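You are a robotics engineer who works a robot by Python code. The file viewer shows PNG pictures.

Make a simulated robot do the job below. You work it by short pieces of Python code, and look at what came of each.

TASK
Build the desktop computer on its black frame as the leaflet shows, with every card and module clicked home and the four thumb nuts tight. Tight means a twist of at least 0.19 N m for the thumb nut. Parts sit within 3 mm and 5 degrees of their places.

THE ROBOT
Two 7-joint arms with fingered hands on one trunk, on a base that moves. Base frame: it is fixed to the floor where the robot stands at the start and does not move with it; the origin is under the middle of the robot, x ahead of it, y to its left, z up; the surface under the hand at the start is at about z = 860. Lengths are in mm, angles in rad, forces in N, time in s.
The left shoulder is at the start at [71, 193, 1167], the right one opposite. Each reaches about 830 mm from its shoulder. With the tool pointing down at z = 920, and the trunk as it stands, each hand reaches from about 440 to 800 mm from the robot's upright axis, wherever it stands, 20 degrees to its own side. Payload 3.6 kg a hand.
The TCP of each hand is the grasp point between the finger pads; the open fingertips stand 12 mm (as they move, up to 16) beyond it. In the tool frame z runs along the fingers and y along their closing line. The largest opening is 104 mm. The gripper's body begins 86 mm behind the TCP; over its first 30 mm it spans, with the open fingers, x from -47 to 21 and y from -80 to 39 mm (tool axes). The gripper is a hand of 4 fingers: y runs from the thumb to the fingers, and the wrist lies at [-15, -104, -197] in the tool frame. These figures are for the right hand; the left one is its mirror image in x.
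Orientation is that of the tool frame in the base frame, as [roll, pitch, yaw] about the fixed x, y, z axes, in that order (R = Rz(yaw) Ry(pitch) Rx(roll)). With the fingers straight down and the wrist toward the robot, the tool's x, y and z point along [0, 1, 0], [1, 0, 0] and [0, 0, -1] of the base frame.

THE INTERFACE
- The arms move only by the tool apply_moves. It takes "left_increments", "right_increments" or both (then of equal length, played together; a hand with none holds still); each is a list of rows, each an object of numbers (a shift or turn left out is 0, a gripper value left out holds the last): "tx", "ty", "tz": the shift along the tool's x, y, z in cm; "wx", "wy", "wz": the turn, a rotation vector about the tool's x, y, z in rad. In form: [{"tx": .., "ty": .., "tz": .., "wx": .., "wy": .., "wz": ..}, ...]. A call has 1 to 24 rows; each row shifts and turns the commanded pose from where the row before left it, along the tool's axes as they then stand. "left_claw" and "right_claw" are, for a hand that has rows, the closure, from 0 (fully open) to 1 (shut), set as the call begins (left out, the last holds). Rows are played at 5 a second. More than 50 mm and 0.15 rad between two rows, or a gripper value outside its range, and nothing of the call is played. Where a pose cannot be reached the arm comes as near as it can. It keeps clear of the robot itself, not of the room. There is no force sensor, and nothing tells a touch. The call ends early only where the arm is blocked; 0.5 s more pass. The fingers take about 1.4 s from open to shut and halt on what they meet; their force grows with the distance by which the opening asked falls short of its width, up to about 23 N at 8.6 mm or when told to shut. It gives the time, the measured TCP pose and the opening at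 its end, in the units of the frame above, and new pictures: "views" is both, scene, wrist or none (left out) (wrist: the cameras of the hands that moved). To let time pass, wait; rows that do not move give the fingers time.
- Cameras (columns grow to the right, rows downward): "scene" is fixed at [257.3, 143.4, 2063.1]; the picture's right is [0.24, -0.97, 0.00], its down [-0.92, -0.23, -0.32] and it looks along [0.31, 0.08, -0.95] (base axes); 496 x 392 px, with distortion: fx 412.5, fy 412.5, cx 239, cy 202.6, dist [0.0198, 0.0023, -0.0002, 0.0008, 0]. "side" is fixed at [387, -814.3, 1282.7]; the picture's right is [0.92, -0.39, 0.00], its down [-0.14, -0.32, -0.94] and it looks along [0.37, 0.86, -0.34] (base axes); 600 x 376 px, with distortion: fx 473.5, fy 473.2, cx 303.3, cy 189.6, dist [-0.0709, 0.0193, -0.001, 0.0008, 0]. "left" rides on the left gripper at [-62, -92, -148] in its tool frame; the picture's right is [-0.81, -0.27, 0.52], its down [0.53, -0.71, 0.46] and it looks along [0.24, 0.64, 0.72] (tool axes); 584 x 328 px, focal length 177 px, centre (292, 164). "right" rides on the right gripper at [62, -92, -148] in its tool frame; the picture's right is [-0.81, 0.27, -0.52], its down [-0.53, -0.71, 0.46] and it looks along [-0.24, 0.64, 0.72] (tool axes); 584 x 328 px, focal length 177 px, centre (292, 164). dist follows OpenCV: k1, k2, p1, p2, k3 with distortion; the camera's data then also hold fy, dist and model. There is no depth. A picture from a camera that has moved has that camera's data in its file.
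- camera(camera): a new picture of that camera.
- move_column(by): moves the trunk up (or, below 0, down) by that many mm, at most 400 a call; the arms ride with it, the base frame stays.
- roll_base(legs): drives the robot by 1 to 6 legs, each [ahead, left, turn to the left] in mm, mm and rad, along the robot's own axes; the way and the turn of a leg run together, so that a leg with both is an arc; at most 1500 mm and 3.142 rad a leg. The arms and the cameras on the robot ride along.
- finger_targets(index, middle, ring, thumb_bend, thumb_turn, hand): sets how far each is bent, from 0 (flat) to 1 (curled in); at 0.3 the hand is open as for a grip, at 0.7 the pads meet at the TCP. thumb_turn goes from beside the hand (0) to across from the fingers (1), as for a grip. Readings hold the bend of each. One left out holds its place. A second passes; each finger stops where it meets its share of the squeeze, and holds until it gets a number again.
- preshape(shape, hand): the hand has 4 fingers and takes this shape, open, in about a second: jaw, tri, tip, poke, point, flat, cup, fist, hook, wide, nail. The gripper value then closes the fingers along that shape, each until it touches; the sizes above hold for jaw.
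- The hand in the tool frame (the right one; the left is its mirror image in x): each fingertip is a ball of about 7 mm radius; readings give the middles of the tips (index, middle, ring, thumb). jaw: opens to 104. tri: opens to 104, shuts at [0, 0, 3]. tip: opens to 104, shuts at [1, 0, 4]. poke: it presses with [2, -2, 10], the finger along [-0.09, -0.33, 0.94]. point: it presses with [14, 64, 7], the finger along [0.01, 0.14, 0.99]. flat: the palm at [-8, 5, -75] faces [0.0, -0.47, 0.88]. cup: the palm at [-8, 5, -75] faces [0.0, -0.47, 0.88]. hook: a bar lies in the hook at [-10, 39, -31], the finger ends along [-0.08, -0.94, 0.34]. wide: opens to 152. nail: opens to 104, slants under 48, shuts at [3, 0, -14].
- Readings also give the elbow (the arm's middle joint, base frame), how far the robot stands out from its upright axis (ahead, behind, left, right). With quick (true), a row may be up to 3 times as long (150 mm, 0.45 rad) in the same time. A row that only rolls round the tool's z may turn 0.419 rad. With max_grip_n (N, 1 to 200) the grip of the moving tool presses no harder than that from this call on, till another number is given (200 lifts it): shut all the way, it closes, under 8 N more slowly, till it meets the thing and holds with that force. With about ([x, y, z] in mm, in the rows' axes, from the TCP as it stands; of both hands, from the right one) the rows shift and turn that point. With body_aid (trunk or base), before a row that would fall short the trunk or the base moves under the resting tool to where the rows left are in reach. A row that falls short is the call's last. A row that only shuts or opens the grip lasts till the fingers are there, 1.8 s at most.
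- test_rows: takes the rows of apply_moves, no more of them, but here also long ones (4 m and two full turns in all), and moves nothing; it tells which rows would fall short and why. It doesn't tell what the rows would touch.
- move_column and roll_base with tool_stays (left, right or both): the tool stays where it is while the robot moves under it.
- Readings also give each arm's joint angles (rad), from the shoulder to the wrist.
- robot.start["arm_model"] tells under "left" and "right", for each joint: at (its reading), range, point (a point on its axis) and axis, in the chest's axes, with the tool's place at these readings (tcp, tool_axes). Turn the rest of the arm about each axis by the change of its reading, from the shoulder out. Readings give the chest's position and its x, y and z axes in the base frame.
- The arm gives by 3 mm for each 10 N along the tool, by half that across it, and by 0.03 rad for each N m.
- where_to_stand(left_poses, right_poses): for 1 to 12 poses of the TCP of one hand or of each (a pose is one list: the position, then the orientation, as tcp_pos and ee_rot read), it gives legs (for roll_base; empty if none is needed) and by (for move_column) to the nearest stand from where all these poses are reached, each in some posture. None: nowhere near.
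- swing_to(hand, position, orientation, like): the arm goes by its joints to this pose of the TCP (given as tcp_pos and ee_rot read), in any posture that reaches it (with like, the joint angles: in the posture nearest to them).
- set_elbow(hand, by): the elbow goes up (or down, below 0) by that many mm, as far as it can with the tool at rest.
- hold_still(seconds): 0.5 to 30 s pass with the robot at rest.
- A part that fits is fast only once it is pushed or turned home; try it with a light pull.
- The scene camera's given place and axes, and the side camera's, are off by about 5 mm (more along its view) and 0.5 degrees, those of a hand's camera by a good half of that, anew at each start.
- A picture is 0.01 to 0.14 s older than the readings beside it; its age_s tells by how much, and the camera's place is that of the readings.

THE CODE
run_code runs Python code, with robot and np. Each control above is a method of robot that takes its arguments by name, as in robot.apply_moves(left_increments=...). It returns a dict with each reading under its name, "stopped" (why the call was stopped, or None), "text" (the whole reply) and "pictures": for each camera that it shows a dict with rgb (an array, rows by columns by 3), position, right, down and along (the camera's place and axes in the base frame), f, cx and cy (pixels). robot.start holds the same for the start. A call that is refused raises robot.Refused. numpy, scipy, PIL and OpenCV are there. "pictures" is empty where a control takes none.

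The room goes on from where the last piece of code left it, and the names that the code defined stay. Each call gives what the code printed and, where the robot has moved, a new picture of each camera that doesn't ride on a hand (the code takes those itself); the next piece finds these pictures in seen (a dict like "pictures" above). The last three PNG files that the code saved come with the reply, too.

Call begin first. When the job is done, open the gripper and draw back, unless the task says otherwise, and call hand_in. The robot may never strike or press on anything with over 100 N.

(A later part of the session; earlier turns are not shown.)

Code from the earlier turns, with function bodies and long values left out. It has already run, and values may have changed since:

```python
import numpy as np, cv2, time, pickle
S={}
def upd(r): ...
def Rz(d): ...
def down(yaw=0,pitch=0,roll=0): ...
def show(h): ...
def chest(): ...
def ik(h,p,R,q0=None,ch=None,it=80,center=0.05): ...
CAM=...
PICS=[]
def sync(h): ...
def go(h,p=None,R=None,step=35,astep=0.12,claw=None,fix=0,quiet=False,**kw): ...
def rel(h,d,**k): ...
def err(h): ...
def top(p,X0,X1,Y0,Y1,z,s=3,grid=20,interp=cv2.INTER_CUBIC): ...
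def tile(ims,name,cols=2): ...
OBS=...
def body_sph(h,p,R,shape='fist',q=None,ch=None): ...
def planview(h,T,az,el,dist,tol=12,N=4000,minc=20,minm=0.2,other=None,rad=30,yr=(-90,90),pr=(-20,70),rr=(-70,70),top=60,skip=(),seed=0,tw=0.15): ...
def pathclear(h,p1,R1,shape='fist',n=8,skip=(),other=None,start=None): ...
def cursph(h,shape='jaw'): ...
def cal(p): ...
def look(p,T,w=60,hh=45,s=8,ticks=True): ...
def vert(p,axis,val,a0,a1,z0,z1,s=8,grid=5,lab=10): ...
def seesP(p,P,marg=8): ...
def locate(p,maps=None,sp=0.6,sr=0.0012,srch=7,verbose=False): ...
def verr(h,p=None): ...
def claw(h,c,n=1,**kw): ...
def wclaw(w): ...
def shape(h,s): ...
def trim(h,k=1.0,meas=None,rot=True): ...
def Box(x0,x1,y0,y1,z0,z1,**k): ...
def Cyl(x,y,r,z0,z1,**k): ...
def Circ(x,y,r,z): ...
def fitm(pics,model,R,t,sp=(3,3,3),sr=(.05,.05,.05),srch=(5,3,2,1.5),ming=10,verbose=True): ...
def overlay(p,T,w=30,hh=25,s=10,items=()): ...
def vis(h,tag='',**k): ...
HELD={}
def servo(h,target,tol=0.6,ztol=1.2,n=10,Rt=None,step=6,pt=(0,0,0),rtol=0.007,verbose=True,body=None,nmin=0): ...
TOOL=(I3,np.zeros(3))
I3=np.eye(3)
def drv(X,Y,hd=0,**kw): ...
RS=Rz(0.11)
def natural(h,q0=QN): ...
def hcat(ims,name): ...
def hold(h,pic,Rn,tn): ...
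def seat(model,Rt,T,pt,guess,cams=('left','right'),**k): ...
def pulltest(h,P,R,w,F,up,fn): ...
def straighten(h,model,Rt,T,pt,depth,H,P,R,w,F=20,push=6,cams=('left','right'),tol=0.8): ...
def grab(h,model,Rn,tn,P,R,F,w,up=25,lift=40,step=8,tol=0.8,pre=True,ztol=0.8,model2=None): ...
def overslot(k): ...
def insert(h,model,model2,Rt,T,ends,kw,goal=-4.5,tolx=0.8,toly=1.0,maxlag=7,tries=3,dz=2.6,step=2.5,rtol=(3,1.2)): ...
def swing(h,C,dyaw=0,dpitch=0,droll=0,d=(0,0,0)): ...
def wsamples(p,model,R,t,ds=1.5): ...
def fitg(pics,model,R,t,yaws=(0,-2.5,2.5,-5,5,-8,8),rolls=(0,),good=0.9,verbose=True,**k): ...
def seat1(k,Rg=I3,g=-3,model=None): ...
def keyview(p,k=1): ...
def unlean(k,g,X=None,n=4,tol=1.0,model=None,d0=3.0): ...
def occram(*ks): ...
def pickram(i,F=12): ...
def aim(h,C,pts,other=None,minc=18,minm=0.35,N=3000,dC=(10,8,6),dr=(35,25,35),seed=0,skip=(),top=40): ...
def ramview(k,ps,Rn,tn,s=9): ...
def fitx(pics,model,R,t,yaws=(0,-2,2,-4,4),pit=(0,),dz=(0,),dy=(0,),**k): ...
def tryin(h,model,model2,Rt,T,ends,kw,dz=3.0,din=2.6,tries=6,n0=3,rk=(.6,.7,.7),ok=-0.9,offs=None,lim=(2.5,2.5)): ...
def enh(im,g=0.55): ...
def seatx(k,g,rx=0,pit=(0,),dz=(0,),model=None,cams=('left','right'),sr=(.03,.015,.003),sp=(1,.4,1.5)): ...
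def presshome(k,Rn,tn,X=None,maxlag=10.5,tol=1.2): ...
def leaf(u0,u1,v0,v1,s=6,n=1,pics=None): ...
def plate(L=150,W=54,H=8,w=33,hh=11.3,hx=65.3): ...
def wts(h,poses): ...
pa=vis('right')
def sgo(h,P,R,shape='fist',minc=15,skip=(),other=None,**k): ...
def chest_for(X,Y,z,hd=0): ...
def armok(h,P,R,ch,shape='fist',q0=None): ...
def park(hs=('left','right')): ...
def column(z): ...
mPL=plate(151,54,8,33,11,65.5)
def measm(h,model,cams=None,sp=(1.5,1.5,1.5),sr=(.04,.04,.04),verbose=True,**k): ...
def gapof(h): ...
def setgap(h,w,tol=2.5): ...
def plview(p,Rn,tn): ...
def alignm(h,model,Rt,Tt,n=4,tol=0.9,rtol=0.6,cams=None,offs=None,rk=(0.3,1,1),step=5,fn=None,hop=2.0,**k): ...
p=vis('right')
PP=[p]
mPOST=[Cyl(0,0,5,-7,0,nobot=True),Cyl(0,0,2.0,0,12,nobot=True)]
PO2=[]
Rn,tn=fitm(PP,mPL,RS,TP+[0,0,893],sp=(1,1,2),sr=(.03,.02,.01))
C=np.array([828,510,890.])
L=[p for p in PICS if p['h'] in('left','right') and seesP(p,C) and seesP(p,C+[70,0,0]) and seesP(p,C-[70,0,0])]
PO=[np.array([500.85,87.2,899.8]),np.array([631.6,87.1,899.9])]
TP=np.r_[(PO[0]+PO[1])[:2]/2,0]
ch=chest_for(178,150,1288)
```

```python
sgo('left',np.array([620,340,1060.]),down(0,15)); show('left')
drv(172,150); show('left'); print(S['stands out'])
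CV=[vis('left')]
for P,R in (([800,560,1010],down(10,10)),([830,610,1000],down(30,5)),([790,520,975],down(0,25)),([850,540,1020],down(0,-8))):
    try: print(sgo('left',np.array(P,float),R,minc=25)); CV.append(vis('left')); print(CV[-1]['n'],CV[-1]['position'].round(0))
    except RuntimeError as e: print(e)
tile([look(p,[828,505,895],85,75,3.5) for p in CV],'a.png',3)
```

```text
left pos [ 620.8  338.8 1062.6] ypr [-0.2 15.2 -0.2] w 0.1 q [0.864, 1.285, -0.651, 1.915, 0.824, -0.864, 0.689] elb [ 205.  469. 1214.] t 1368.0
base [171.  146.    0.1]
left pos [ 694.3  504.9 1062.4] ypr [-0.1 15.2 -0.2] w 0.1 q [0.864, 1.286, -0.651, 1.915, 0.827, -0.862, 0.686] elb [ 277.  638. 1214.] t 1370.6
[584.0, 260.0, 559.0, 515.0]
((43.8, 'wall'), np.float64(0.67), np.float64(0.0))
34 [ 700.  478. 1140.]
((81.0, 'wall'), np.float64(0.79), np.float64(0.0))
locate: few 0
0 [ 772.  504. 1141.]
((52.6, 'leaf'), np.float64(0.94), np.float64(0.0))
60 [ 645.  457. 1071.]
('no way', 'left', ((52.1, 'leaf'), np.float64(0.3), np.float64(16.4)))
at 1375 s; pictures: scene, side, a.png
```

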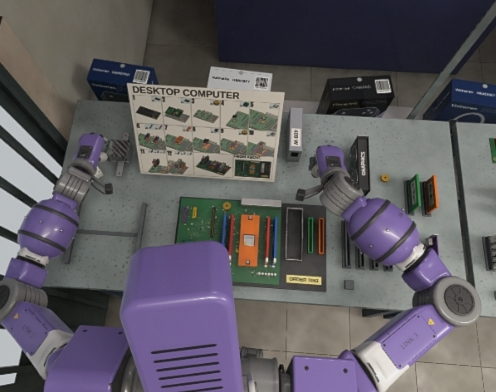

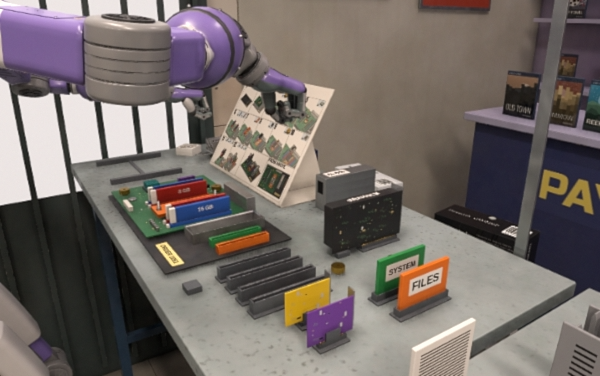

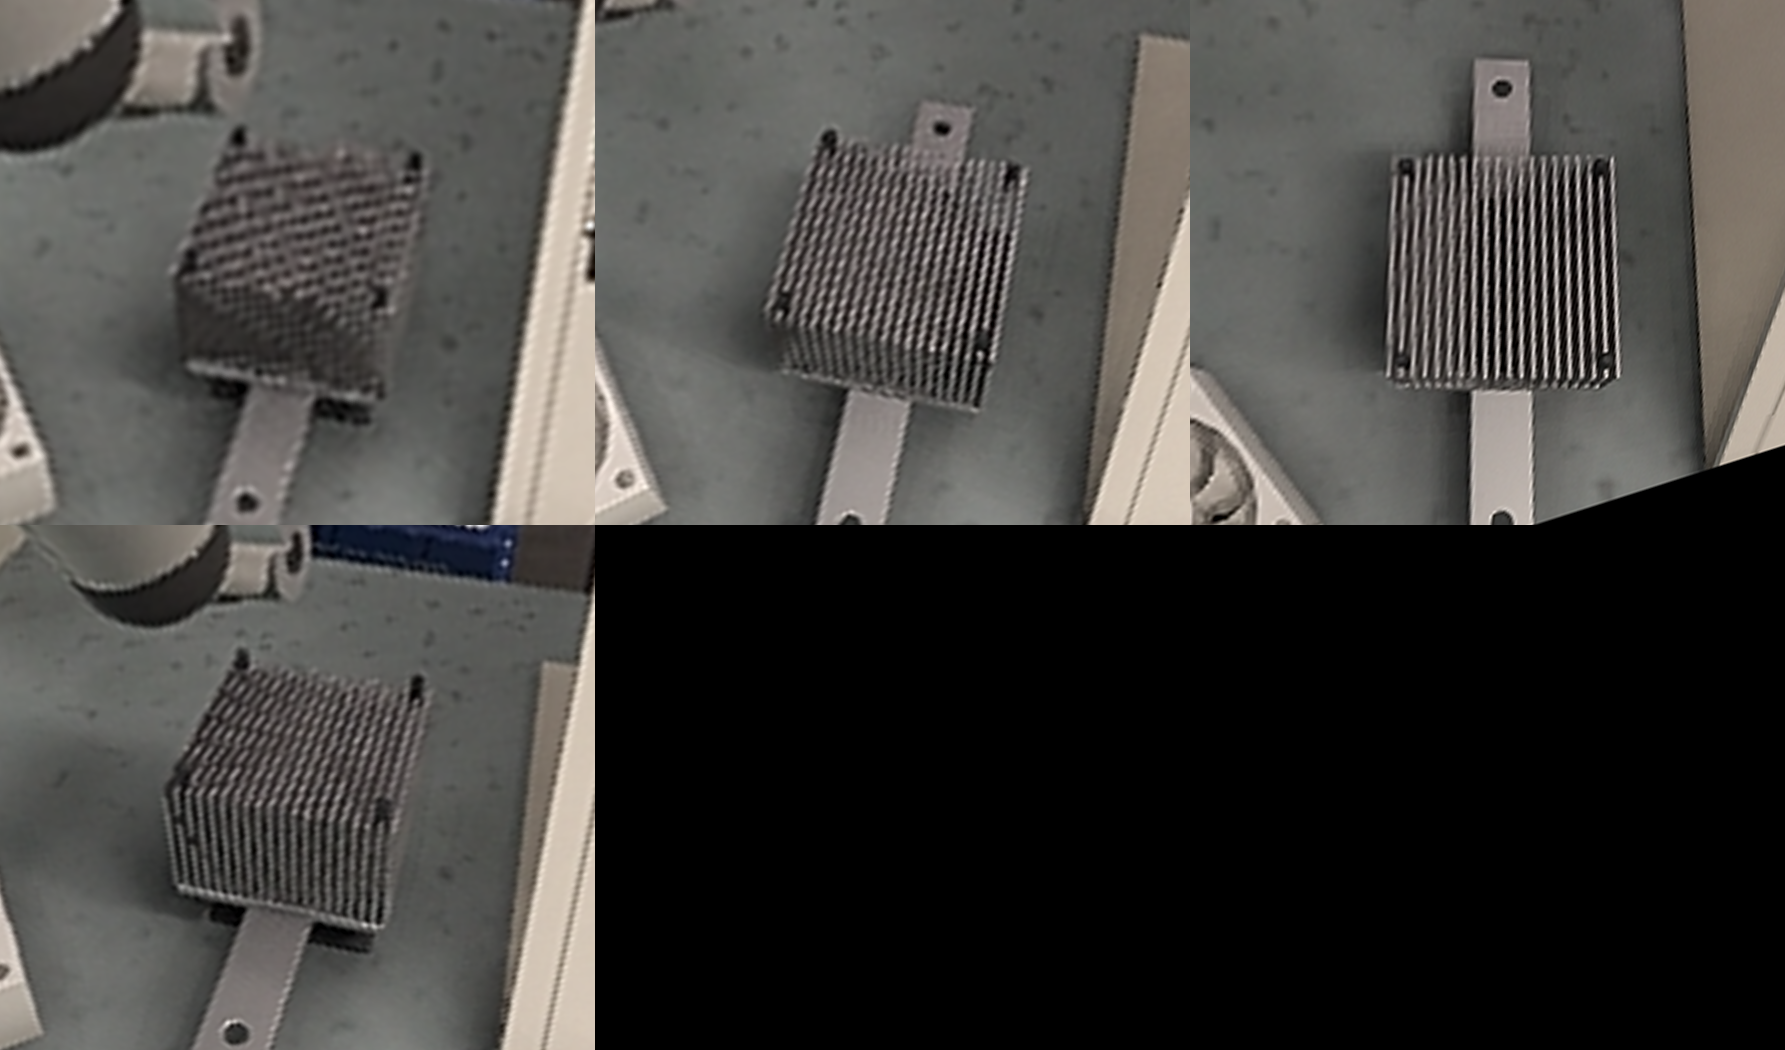

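```python
CP=[CV[1],CV[2],CV[3],locate(PICS[14]),locate(PICS[35])]; print([(p['n'],p['position'].round(0)) for p in CP])
tile([top(p,725,905,455,545,876,4.5,10) for p in CP[:4]],'a.png',4)
tile([top(p,770,865,455,545,917,5,10) for p in CP[:4]],'b.png',4)
hcat([vert(p,'x',785,455,545,855,935,6) for p in (CV[3],CP[3],locate(PICS[33]))],'c.png')
```

```text
locate: few 2
[(34, array([ 700.,  478., 1140.])), (0, array([ 772.,  504., 1141.])), (60, array([ 645.,  457., 1071.])), (48, array([ 628.,  403., 1041.])), (0, array([ 604.,  541., 1116.]))]
locate: few 0
at 1375 s; pictures: a.png, b.png, c.png
```

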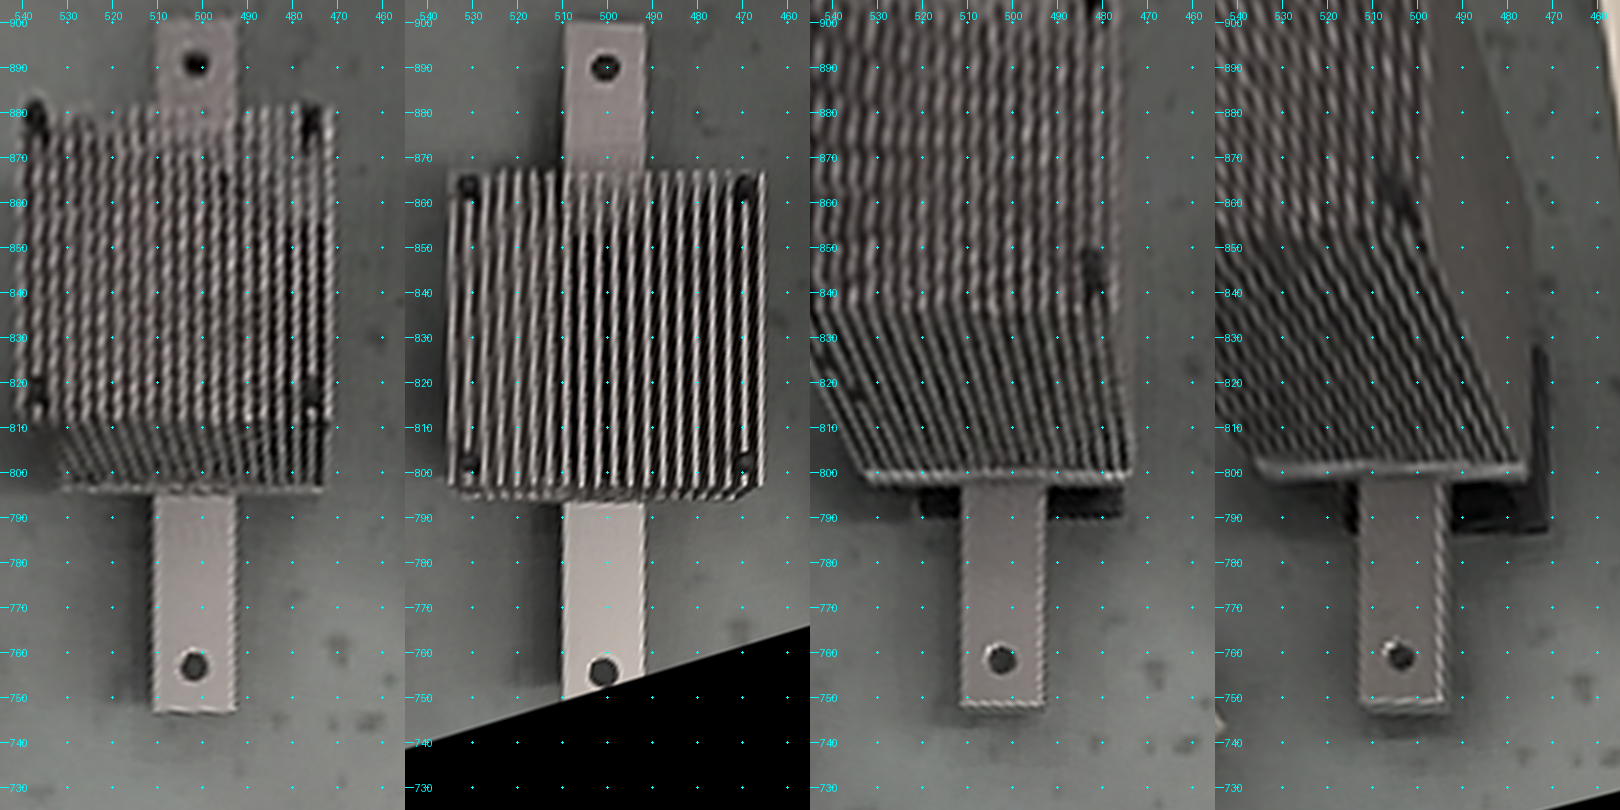

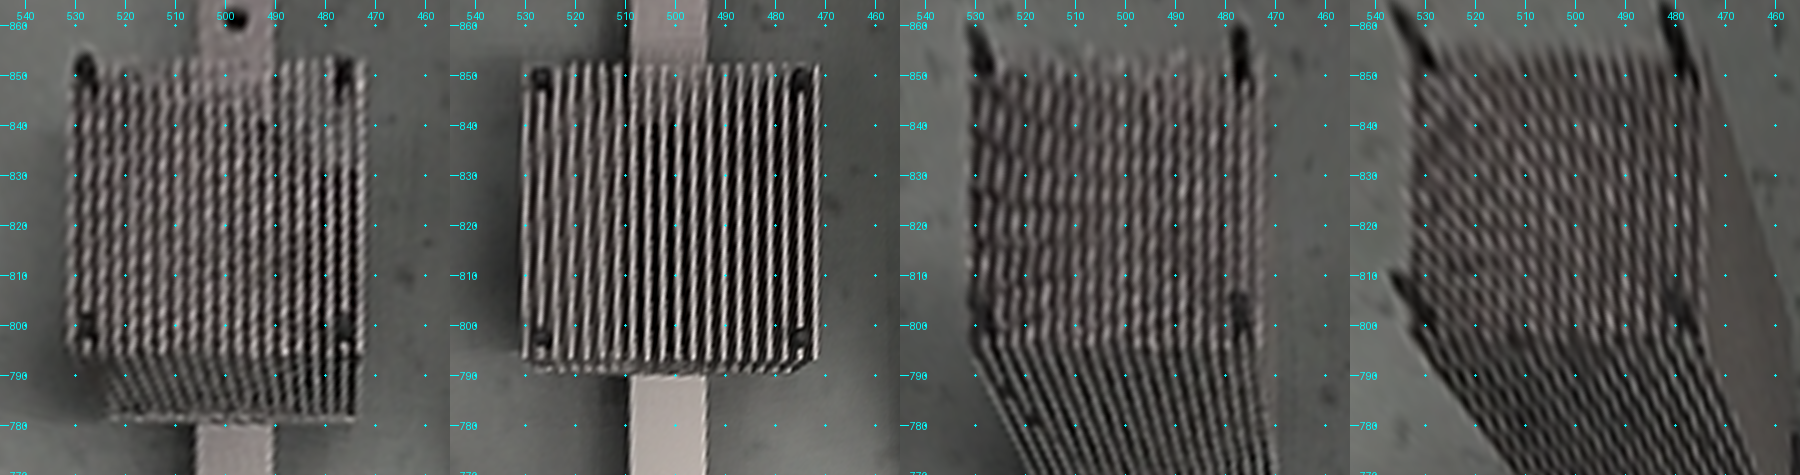

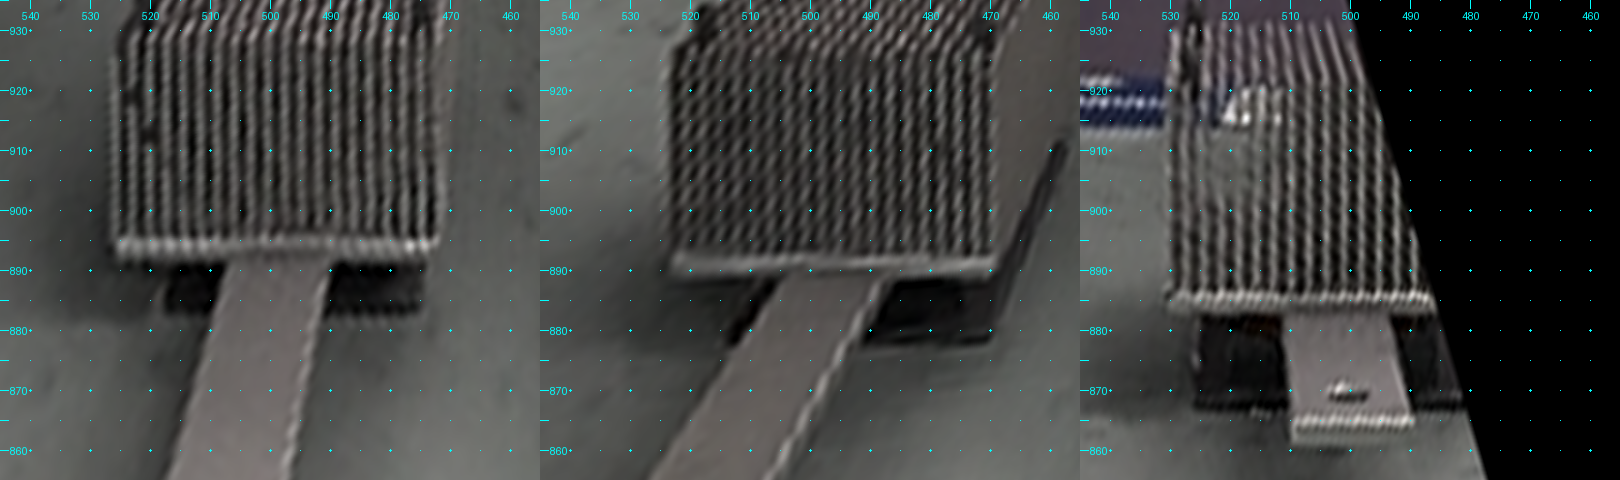

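```python
def cooler(a=29.4,H=38,w=9.2,L=75.2,hx=65.6,r=3.0):
    return [Box(-a,a,-a,a,0,H),Box(-L,-a,-w,w,-3,0),Box(a,L,-w,w,-3,0),Circ(-hx,0,r,0),Circ(hx,0,r,0)]
mCO=cooler()
Rco,tco=fitm([CP[0],CP[2],CP[3]],[dict(mCO[0],ghost=True)]+mCO[1:],I3,np.array([822,501.4,879.9]),sp=(1.5,1.5,1.5),sr=(.001,.001,.03),srch=(2,1.5,1))
tile([overlay(p,tco+[0,0,10],70,85,4.5,[(mCO,Rco,tco)]) for p in CP[:4]],'a.png',3)
C=np.array([763,600,875.]); L=[p for p in PICS if p['h'] in('left','right') and seesP(p,C) and seesP(p,C+[40,0,0]) and seesP(p,C+[0,40,0]) and seesP(p,C-[0,40,0]) and seesP(p,C-[40,0,0])]
L.sort(key=lambda p:(C-p['position'])@p['along']); print([(p['id'],p['position'].round(0)) for p in L[:8]])
tile([look(cal(p),C,55,55,4) for p in L[:8]],'b.png',4)
```

```text
fit [821.87 501.75 878.96] rot [-0.2 -0.  -0. ] n [207, 133, 132] inl 0.78
[(141, array([ 586.,  527., 1050.])), (143, array([ 586.,  527., 1050.])), (137, array([ 586.,  530., 1051.])), (139, array([ 586.,  530., 1051.])), (120, array([ 585.,  532., 1051.])), (123, array([ 586.,  530., 1051.])), (125, array([ 586.,  530., 1051.])), (135, array([ 586.,  533., 1051.]))]
at 1375 s; pictures: a.png, b.png
```

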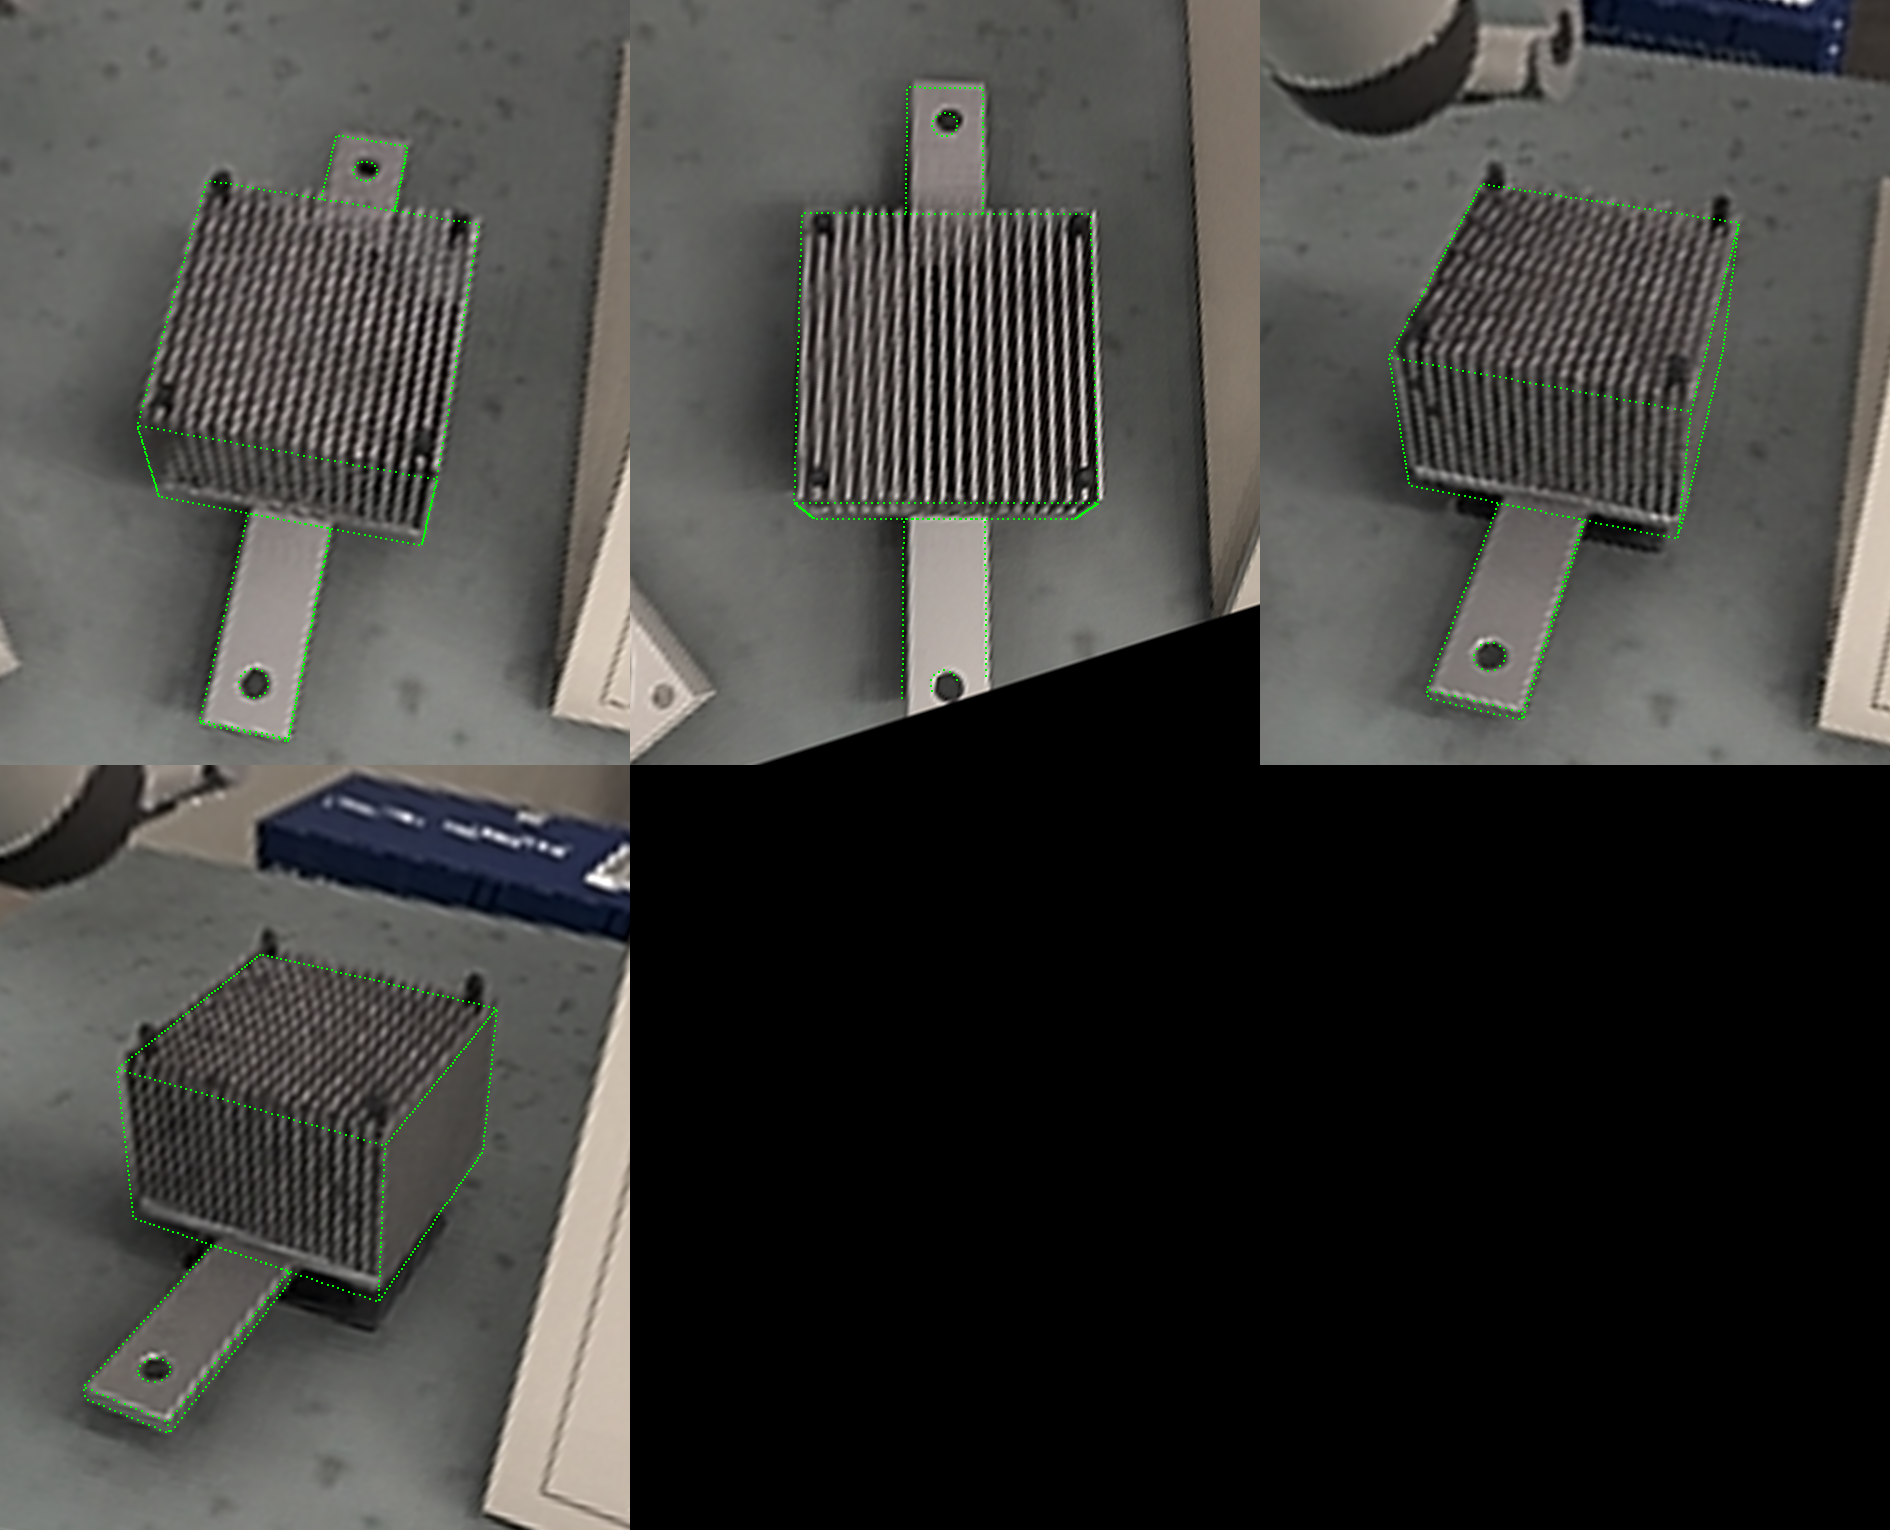

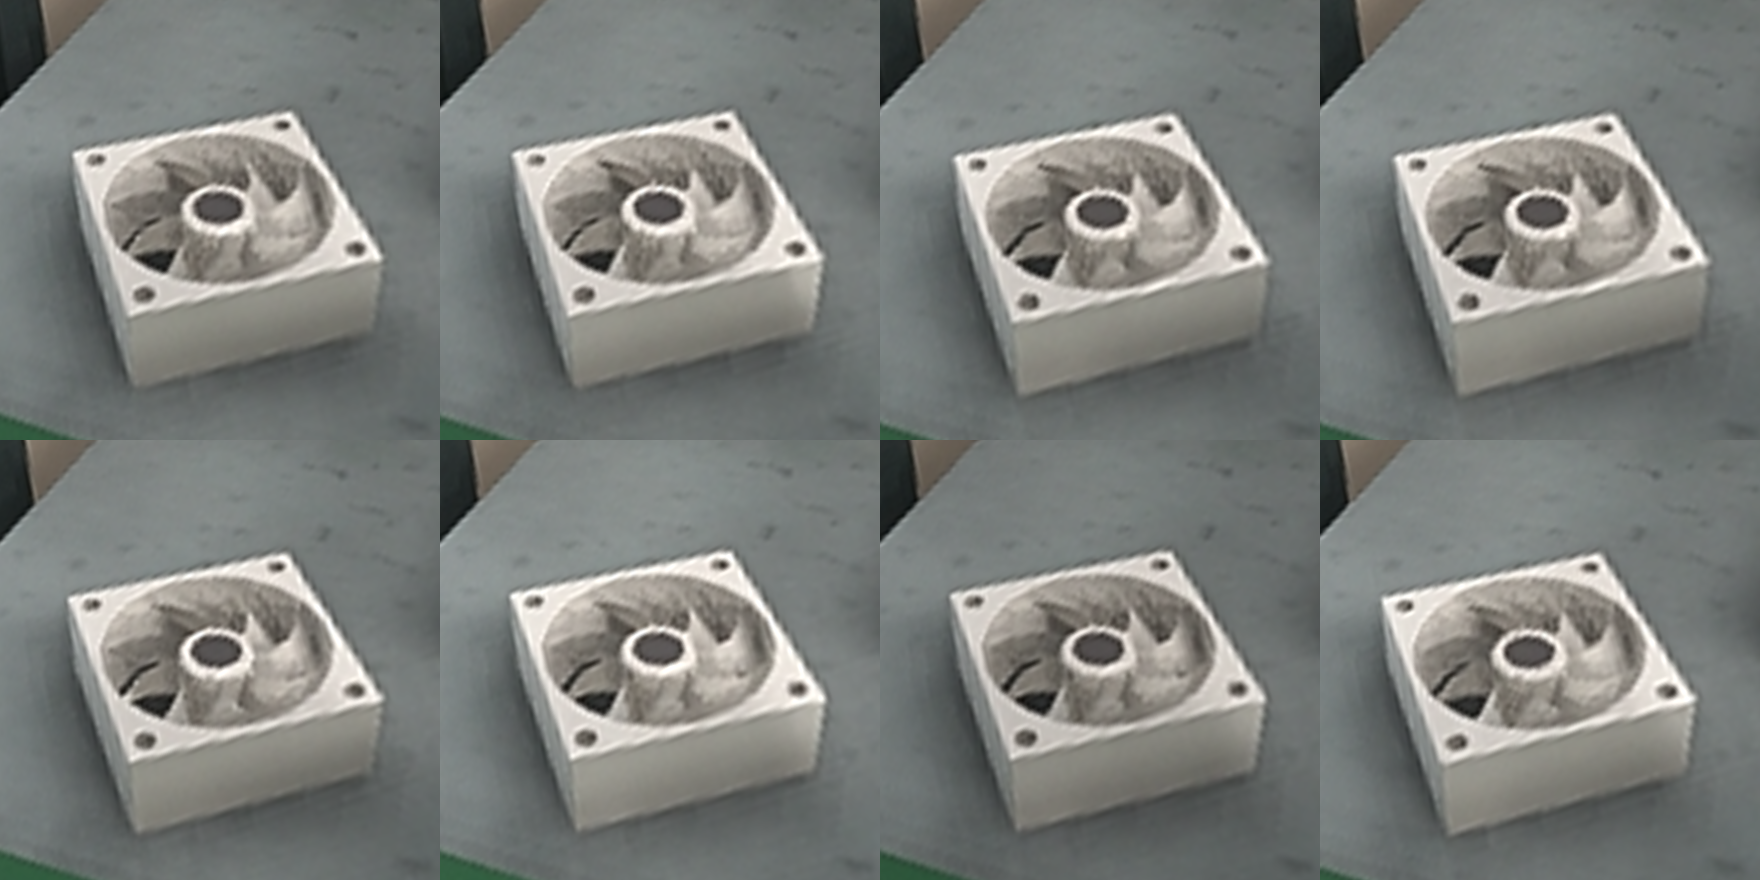

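```python
OBS['cooler']=(790,853,471,533,860,926)
sgo('left',np.array([815,510,990.]),down(0,5)); shape('left','tri'); setgap('left',76,4); print(S['left_fingertips'])
Pg=np.array([822.3,501.6,912.5]); Rg=down(-0.2)
print(pathclear('left',Pg+[0,0,35],Rg,'jaw',skip=('cooler',)))
go('left',Pg+[0,0,35],Rg,step=15,quiet=True); trim('left',.7)
p=vis('left'); print(p['n'],verr('left',p))
mCOb=[dict(mCO[0],ghost=True)]+mCO[1:]
R_,t_=fitm([p],mCOb,Rco,tco,sp=(1.5,1.5,.3),sr=(.001,.001,.01),srch=(2,1.5,1))
overlay(p,tco+[0,0,10],80,85,5,[(mCO,R_,t_)]).save('a.png')
```

```text
gap 76.9 79.7; [[-8.8, 44.9, 3.9], [8.4, 45.1, 3.5], [25.1, -6.9, -55.6], [0.0, -46.0, 3.5]]
((37.4, 'leaf'), np.float64(0.86), np.float64(0.0))
44 [-1.  -0.7  0.1  0.   0.4  1.3]
fit [821.85 501.87 878.94] rot [-0.1 -0.  -0. ] n [207] inl 0.7
at 1379 s; pictures: scene, side, a.png
```

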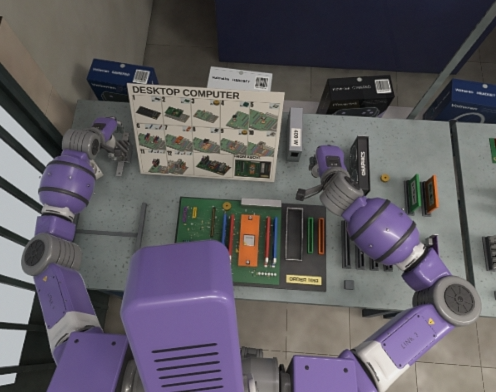

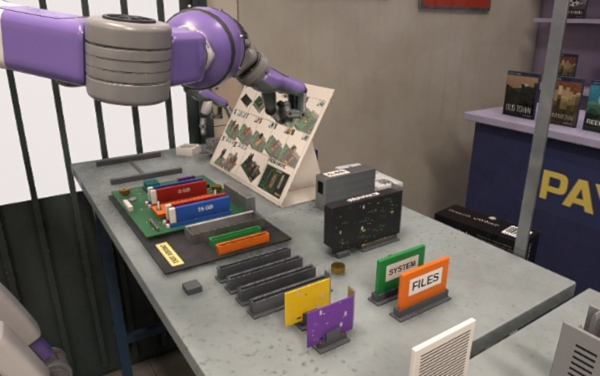

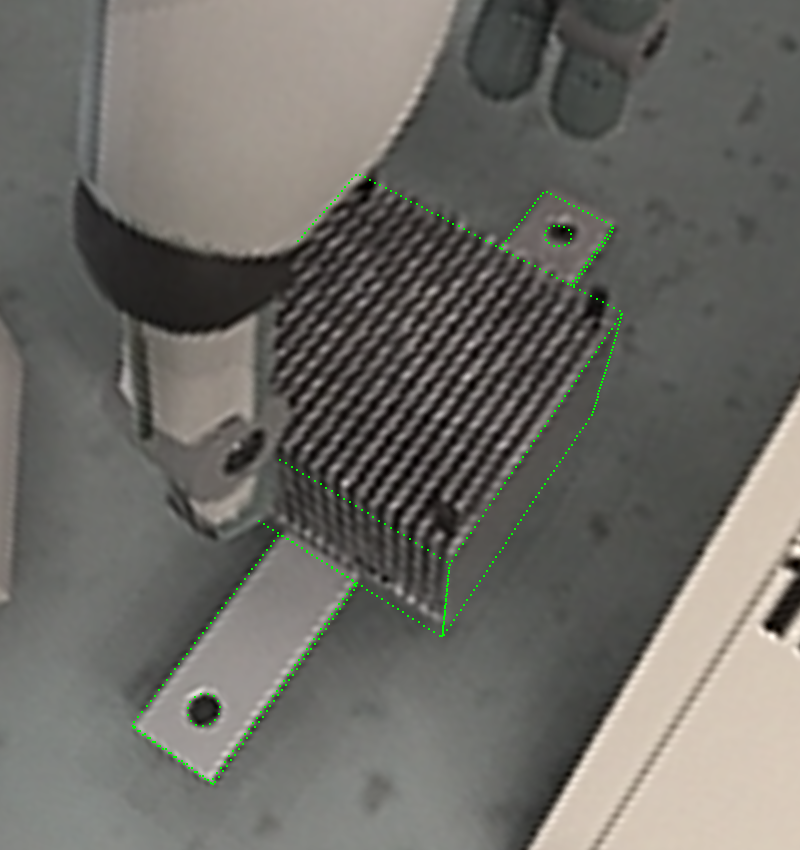

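```python
go('left',Pg+[0,0,3],step=8,quiet=True)
servo('left',Pg,body=TOOL,Rt=Rg,tol=1.0,ztol=1.3,n=4,rtol=0.012)
claw('left',1,max_grip_n=13); upd(robot.hold_still(seconds=0.5)); print(S['left_width'],S['left_fingertips'])
p=vis('left'); Rn,tn=fitm([p],mCO,Rco,tco,sp=(1.5,1.5,.3),sr=(.005,.005,.02),srch=(2,1.5,1)); hold('left',p,Rn,tn); print(HELD['left'][1])
rel('left',[0,0,25],step=5,quiet=True)
Rn,tn,ps=measm('left',mCO,sp=(1,1,1),sr=(.02,.02,.02),srch=(3,2,1.5)); print(HELD['left'][1],S['left_width'],err('left'))
overlay(ps['left'],tn+[0,0,10],80,85,5,[(mCO,Rn,tn)]).save('a.png')
```

```text
servo 5 [0.7 0.4 1.7] [ 1.1 -0.5  0.5] [ 1.8  0.3 -0.7] rot [-1.  8.  3.]
51.0 [[-7.7, 31.4, 4.0], [8.9, 31.2, 4.2], [25.1, -5.0, -65.8], [-0.5, -37.5, 3.3]]
fit [821.28 503.43 878.94] rot [ 1.1 -0.1 -0.2] n [267] inl 0.55
[ 1.17498458 -3.55945261 33.48076269]
fit [819.72 504.78 903.54] rot [ 1.4  0.8 -1.6] n [322] inl 0.47
[-0.04732788 -4.58719435 33.31570174] 50.7 [ 2.6  2.9 -0.8  5.1  2.5 -0.7]
at 1388 s; pictures: scene, side, a.png
```

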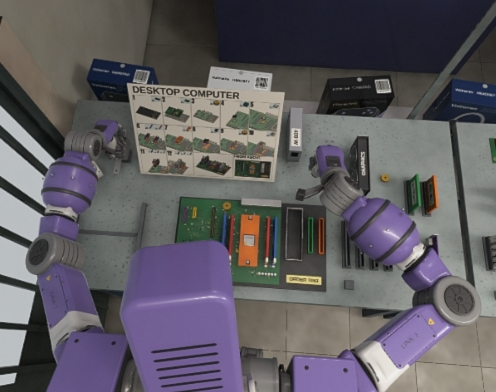

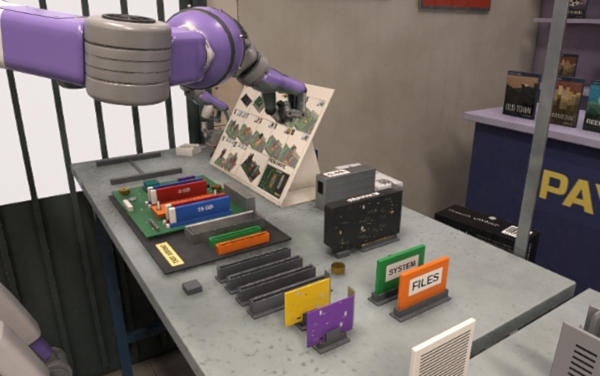

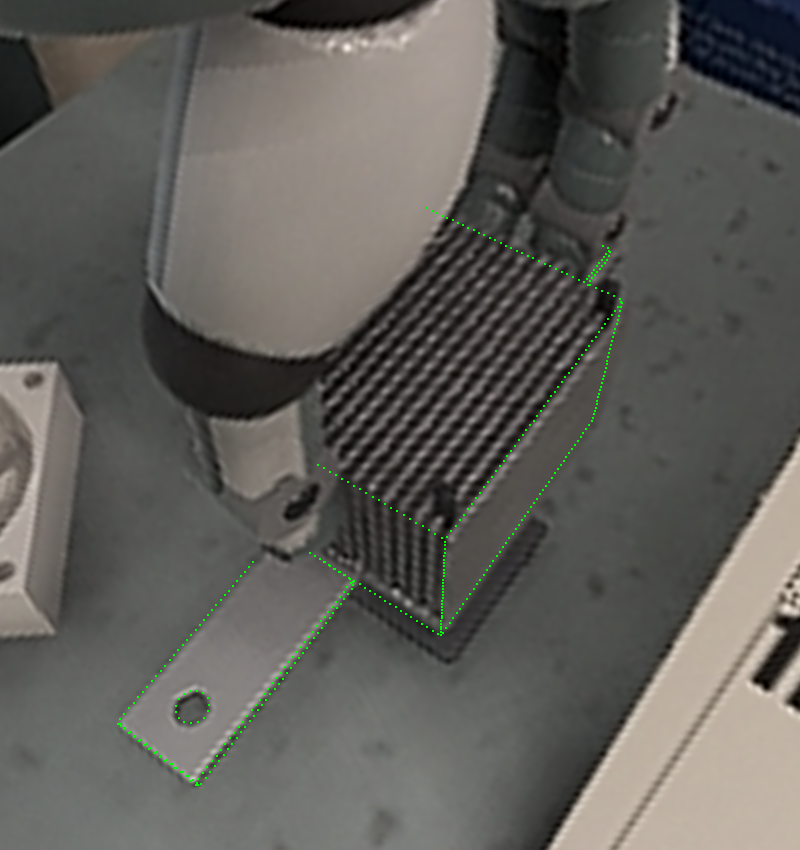

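```python
OBS.pop('cooler'); OBS['coholder']=(795,850,475,528,860,875)
go('left',[820,505,995],step=12,quiet=True); sgo('left',np.array([660,480,1010.]),down(0),'jaw',step=20); show('left')
drv(110,-70); show('left'); show('right')
Pi=np.array([566.2+4.5,87.2,902.8+33.4]); ch=chest()
print(armok('left',Pi,down(0),ch,'jaw'),armok('left',Pi+[0,0,50],down(0),ch,'jaw'))
q=ik('left',Pi,down(0)); o1=body_sph('left',Pi,down(0),'jaw',q['q']); o2=body_sph('left',Pi+[0,0,50],down(0),'jaw',q['q']); oth=(np.vstack([o1[0],o2[0]]),np.r_[o1[1],o2[1]])
V=[]
for az,el,d in ((-90,42,(120,190)),(-70,40,(120,190)),(-110,40,(120,190))):
    v=planview('right',[610,87,910],az,el,d,tol=10,N=6000,minc=22,minm=0.3,other=oth,rad=45,yr=(-40,110),pr=(-20,80),rr=(-80,80),top=150); V.append(v)
    if v: print((v[0]+v[1]@CAM['right']['c']).round(0), pathclear('right',*v))
```

```text
left pos [ 660.7  480.6 1009.3] ypr [ 0.1  0.1 -0.1] w 50.6 q [1.016, 1.227, -0.864, 1.894, 0.939, -1.058, 0.67] elb [ 299.  625. 1208.] t 1391.9
base [108.9 -65.9  -0.3]
left pos [ 601.1  267.6 1010.4] ypr [-0.1  0.  -0.2] w 50.6 q [1.018, 1.225, -0.864, 1.892, 0.942, -1.061, 0.668] elb [ 238.  412. 1207.] t 1394.7
right pos [ 665.9 -293.4 1068.9] ypr [ 0.3 10.1  0.1] w 0.0 q [1.527, 1.025, -1.339, 1.901, 0.757, -1.094, 1.011] elb [ 319. -506. 1237.] t 1394.7
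(np.float64(0.0), np.float64(0.47), (12.2, 'post2'), array([ 300.,  339., 1118.]), array([ 0.95,  0.82, -1.04,  2.05,  0.45, -1.35,  1.08])) (np.float64(0.0), np.float64(0.39), (56.0, 'ramL'), array([ 313.,  343., 1137.]), array([ 1.05,  0.83, -1.  ,  2.12,  0.56, -1.46,  1.07]))
view right res 1.66 [737. 100. 948.] [ 88.9  26.8 -26.1] q [ 1.49 -0.08 -1.88  0.51  0.05  0.5   0.95] clear (28.4, 'other')
[ 614.  -27. 1001.] ((44.3, 'io'), np.float64(0.31), np.float64(0.0))
no view 43
view right res 1.75 [728.  38. 935.] [ 54.1  31.  -20. ] q [ 1.26  0.24 -1.48  1.2  -0.13 -0.35  0.99] clear (27.5, 'io')
[558. -12. 988.] ((27.5, 'io'), np.float64(0.61), np.float64(0.0))
at 1395 s; pictures: scene, side
```

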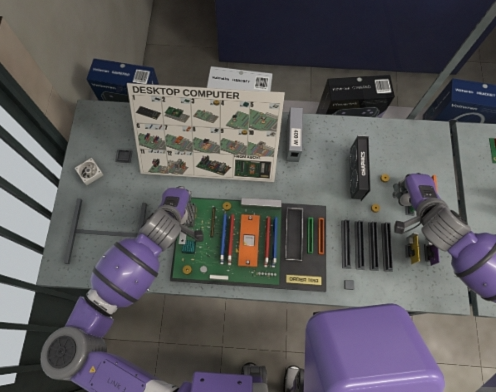

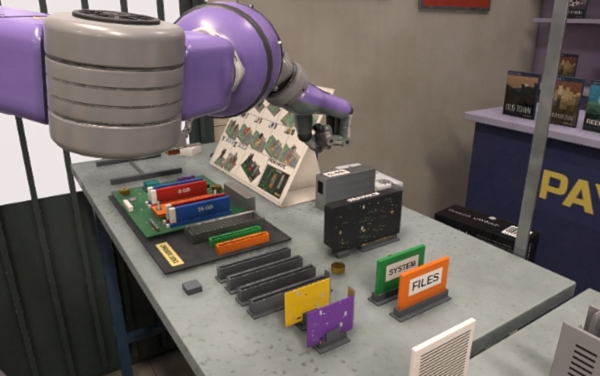

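```python
v=V[0]
print(sgo('right',np.array([700,-60,1040.]),down(60,15,-10))); print(sgo('right',v[0]+[0,0,45],v[1])); print(sgo('right',v[0],v[1])); show('right')
occram(0,1,2,3)
a=29.4
mCOt=[Box(-a,a,-a+.3,a,0,38,ghost=True),Box(-a,a,-a,-a+.3,0,38)]+mCO[1:]
Pl=np.r_[TP[:2],0]+[4.5,0,0]
print(pathclear('left',Pl+[0,0,1000],down(0),'jaw',other=cursph('right','fist')))
sgo('left',Pl+[0,0,1000],down(0),'jaw',step=20); trim('left',.7); go('left',Pl+[0,0,962],step=8,quiet=True)
Rn,tn,ps=measm('left',mCOt,('left','right'),sp=(1.5,1.5,1),sr=(.03,.02,.03),srch=(4,3,2,1.5)); print(HELD['left'][1],S['left_width'],err('left'))
def coview(ps,Rn,tn): return [overlay(ps['left'],PO[0]+[0,0,12],22,22,10,[(mCOt,Rn,tn),(mPOST,I3,PO[0])]),overlay(ps['right'],PO[1]+[0,0,12],22,22,10,[(mCOt,Rn,tn),(mPOST,I3,PO[1])]),overlay(ps['right'],tn+[0,0,5],90,55,4,[(mCOt,Rn,tn)])]
hcat(coview(ps,Rn,tn),'a.png'); overlay(ps['left'],tn+[0,0,10],80,85,5,[(mCOt,Rn,tn)]).save('b.png')
```

```text
((105.1, 'gpu'), np.float64(0.62), np.float64(0.0))
((80.3, 'leaf'), np.float64(0.41), np.float64(0.0))
((44.3, 'io'), np.float64(0.33), np.float64(0.1))
right pos [739.3 102.4 945.4] ypr [ 88.7  26.9 -26.2] w 0.0 q [1.307, -0.124, -1.096, 0.442, 2.14, -0.613, -1.89] elb [ 411. -193. 1147.] t 1400.2
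((31.4, 'other'), np.float64(0.38), np.float64(0.0))
fit [566.99  88.03 928.91] rot [ 0.5  0.2 -4.1] n [354, 201] inl 0.66
[-0.42605148 -3.95102201 32.78335798] 50.5 [-0.   1.4  0.4 -1.2  2.   1.4]
at 1404 s; pictures: scene, side, a.png, b.png
```

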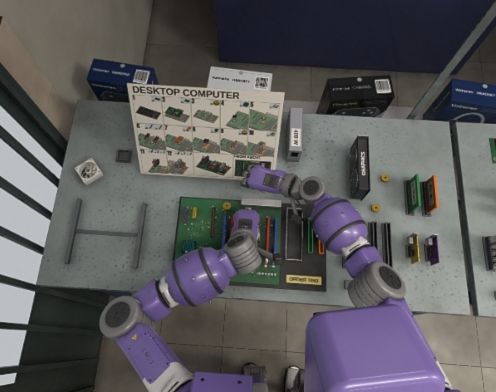

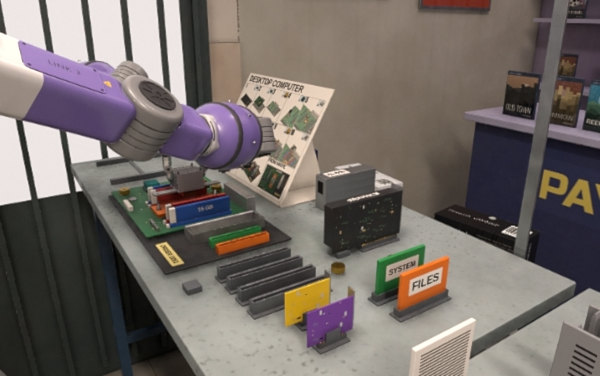

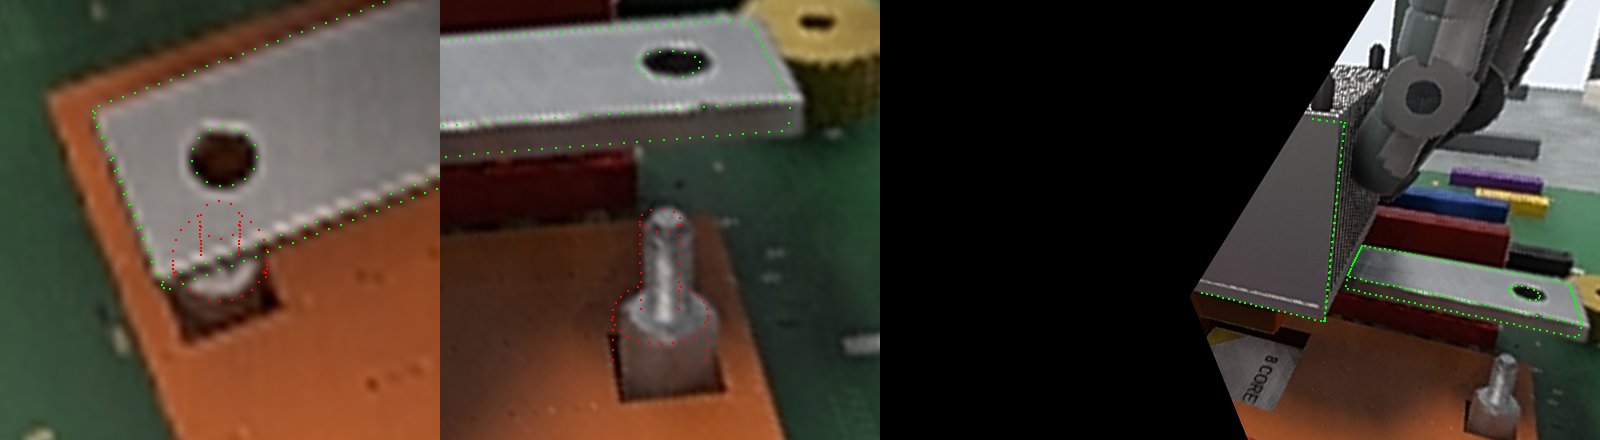

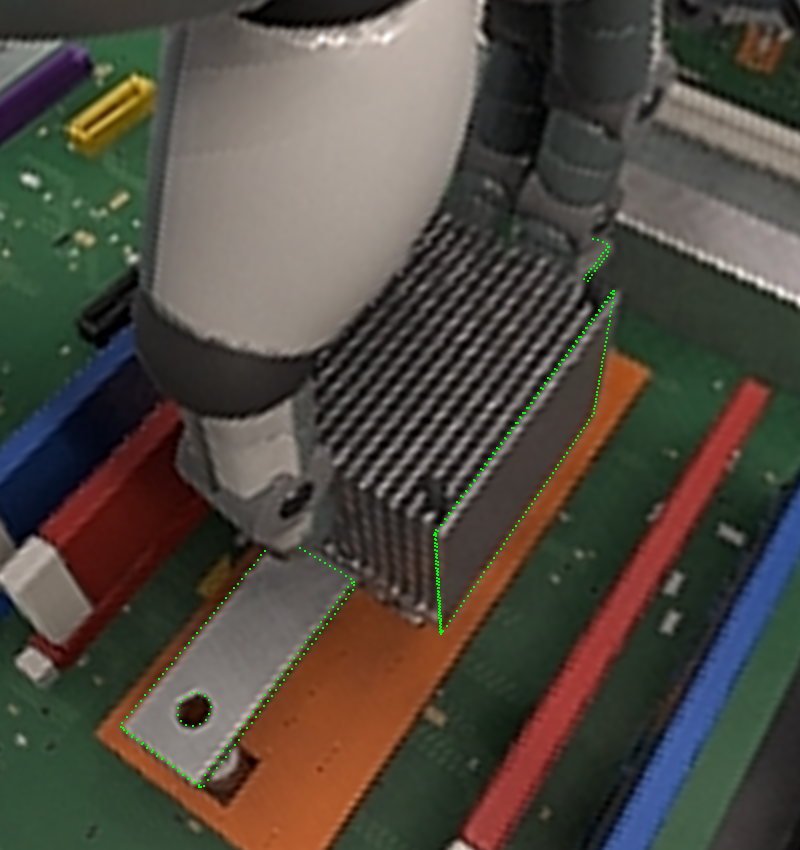

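```python
hx=65.8;L_=75.6
mCOt=[Box(-a,a,-a+.3,a,0,38,ghost=True),Box(-a,a,-a,-a+.3,0,28),Box(-L_,-a,-9.2,9.2,-3,0),Box(a,L_,-9.2,9.2,-3,0),Circ(-hx,0,3.2,0),Circ(hx,0,3.2,0)]
Rn,tn=fitm(list(ps.values()),mCOt,Rz(.5),tn,sp=(1.5,1.5,1),sr=(.02,.02,.03),srch=(3,2,1.5)); hold('left',ps['left'],Rn,tn)
mPOST=[Cyl(0,0,5,-7,0,nobot=True),Cyl(0,0,2.3,0,12,nobot=True)]
R_,t_=fitm([ps['right']]+PP,mPOST,I3,PO[1],sp=(1,1,.3),sr=(1e-4,)*3,srch=(1.5,1)); PO[1]=np.r_[t_[:2],899.9]; TP=np.r_[(PO[0]+PO[1])[:2]/2,0]
Rt=Rz(np.degrees(np.arctan2(*(PO[1]-PO[0])[[1,0]])))
kc=dict(sp=(1.2,1.2,1),sr=(.012,.02,.02),srch=(3,2,1.5)); offs=[]
Rn,tn,ps=alignm('left',mCOt,Rt,TP+[0,0,918],offs=offs,tol=0.7,n=5,cams=('left','right'),rk=(.5,.8,1),rtol=0.5,**kc)
hcat(coview(ps,Rn,tn),'a.png')
```

```text
fit [567.39  88.51 928.17] rot [ 0.3 -0.7 -1. ] n [294, 159] inl 0.57
fit [632.19  86.71 899.86] rot [-0.  0. -0.] n [50, 49, 19, 50] inl 0.61
  al [ 0.9  1.5 10.5] [-2.2 -0.3  0.6] tool [ 0.  -3.5 33.2]
  al [-1.8 -0.9  2.8] [-0.9 -0.4 -0.3] tool [ 0.4 -3.9 33.3]
  al [ 1.4 -0.5  3. ] [-1.9  0.8 -0.5] tool [ 0.8 -2.8 33.3]
  al [ 0.3  1.4 -1.6] [-3.2 -0.7 -0. ] tool [ 0.7 -3.2 34.7]
  al [ 1.   0.2 -1.6] [-3.4 -1.1 -0.1] tool [-0.3 -2.5 34.2]
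  al [ 1.2  0.5 -1. ] [-2.9 -0.2 -0.1] tool [ 0.5 -3.2 34.8]
at 1408 s; pictures: scene, side, a.png
```

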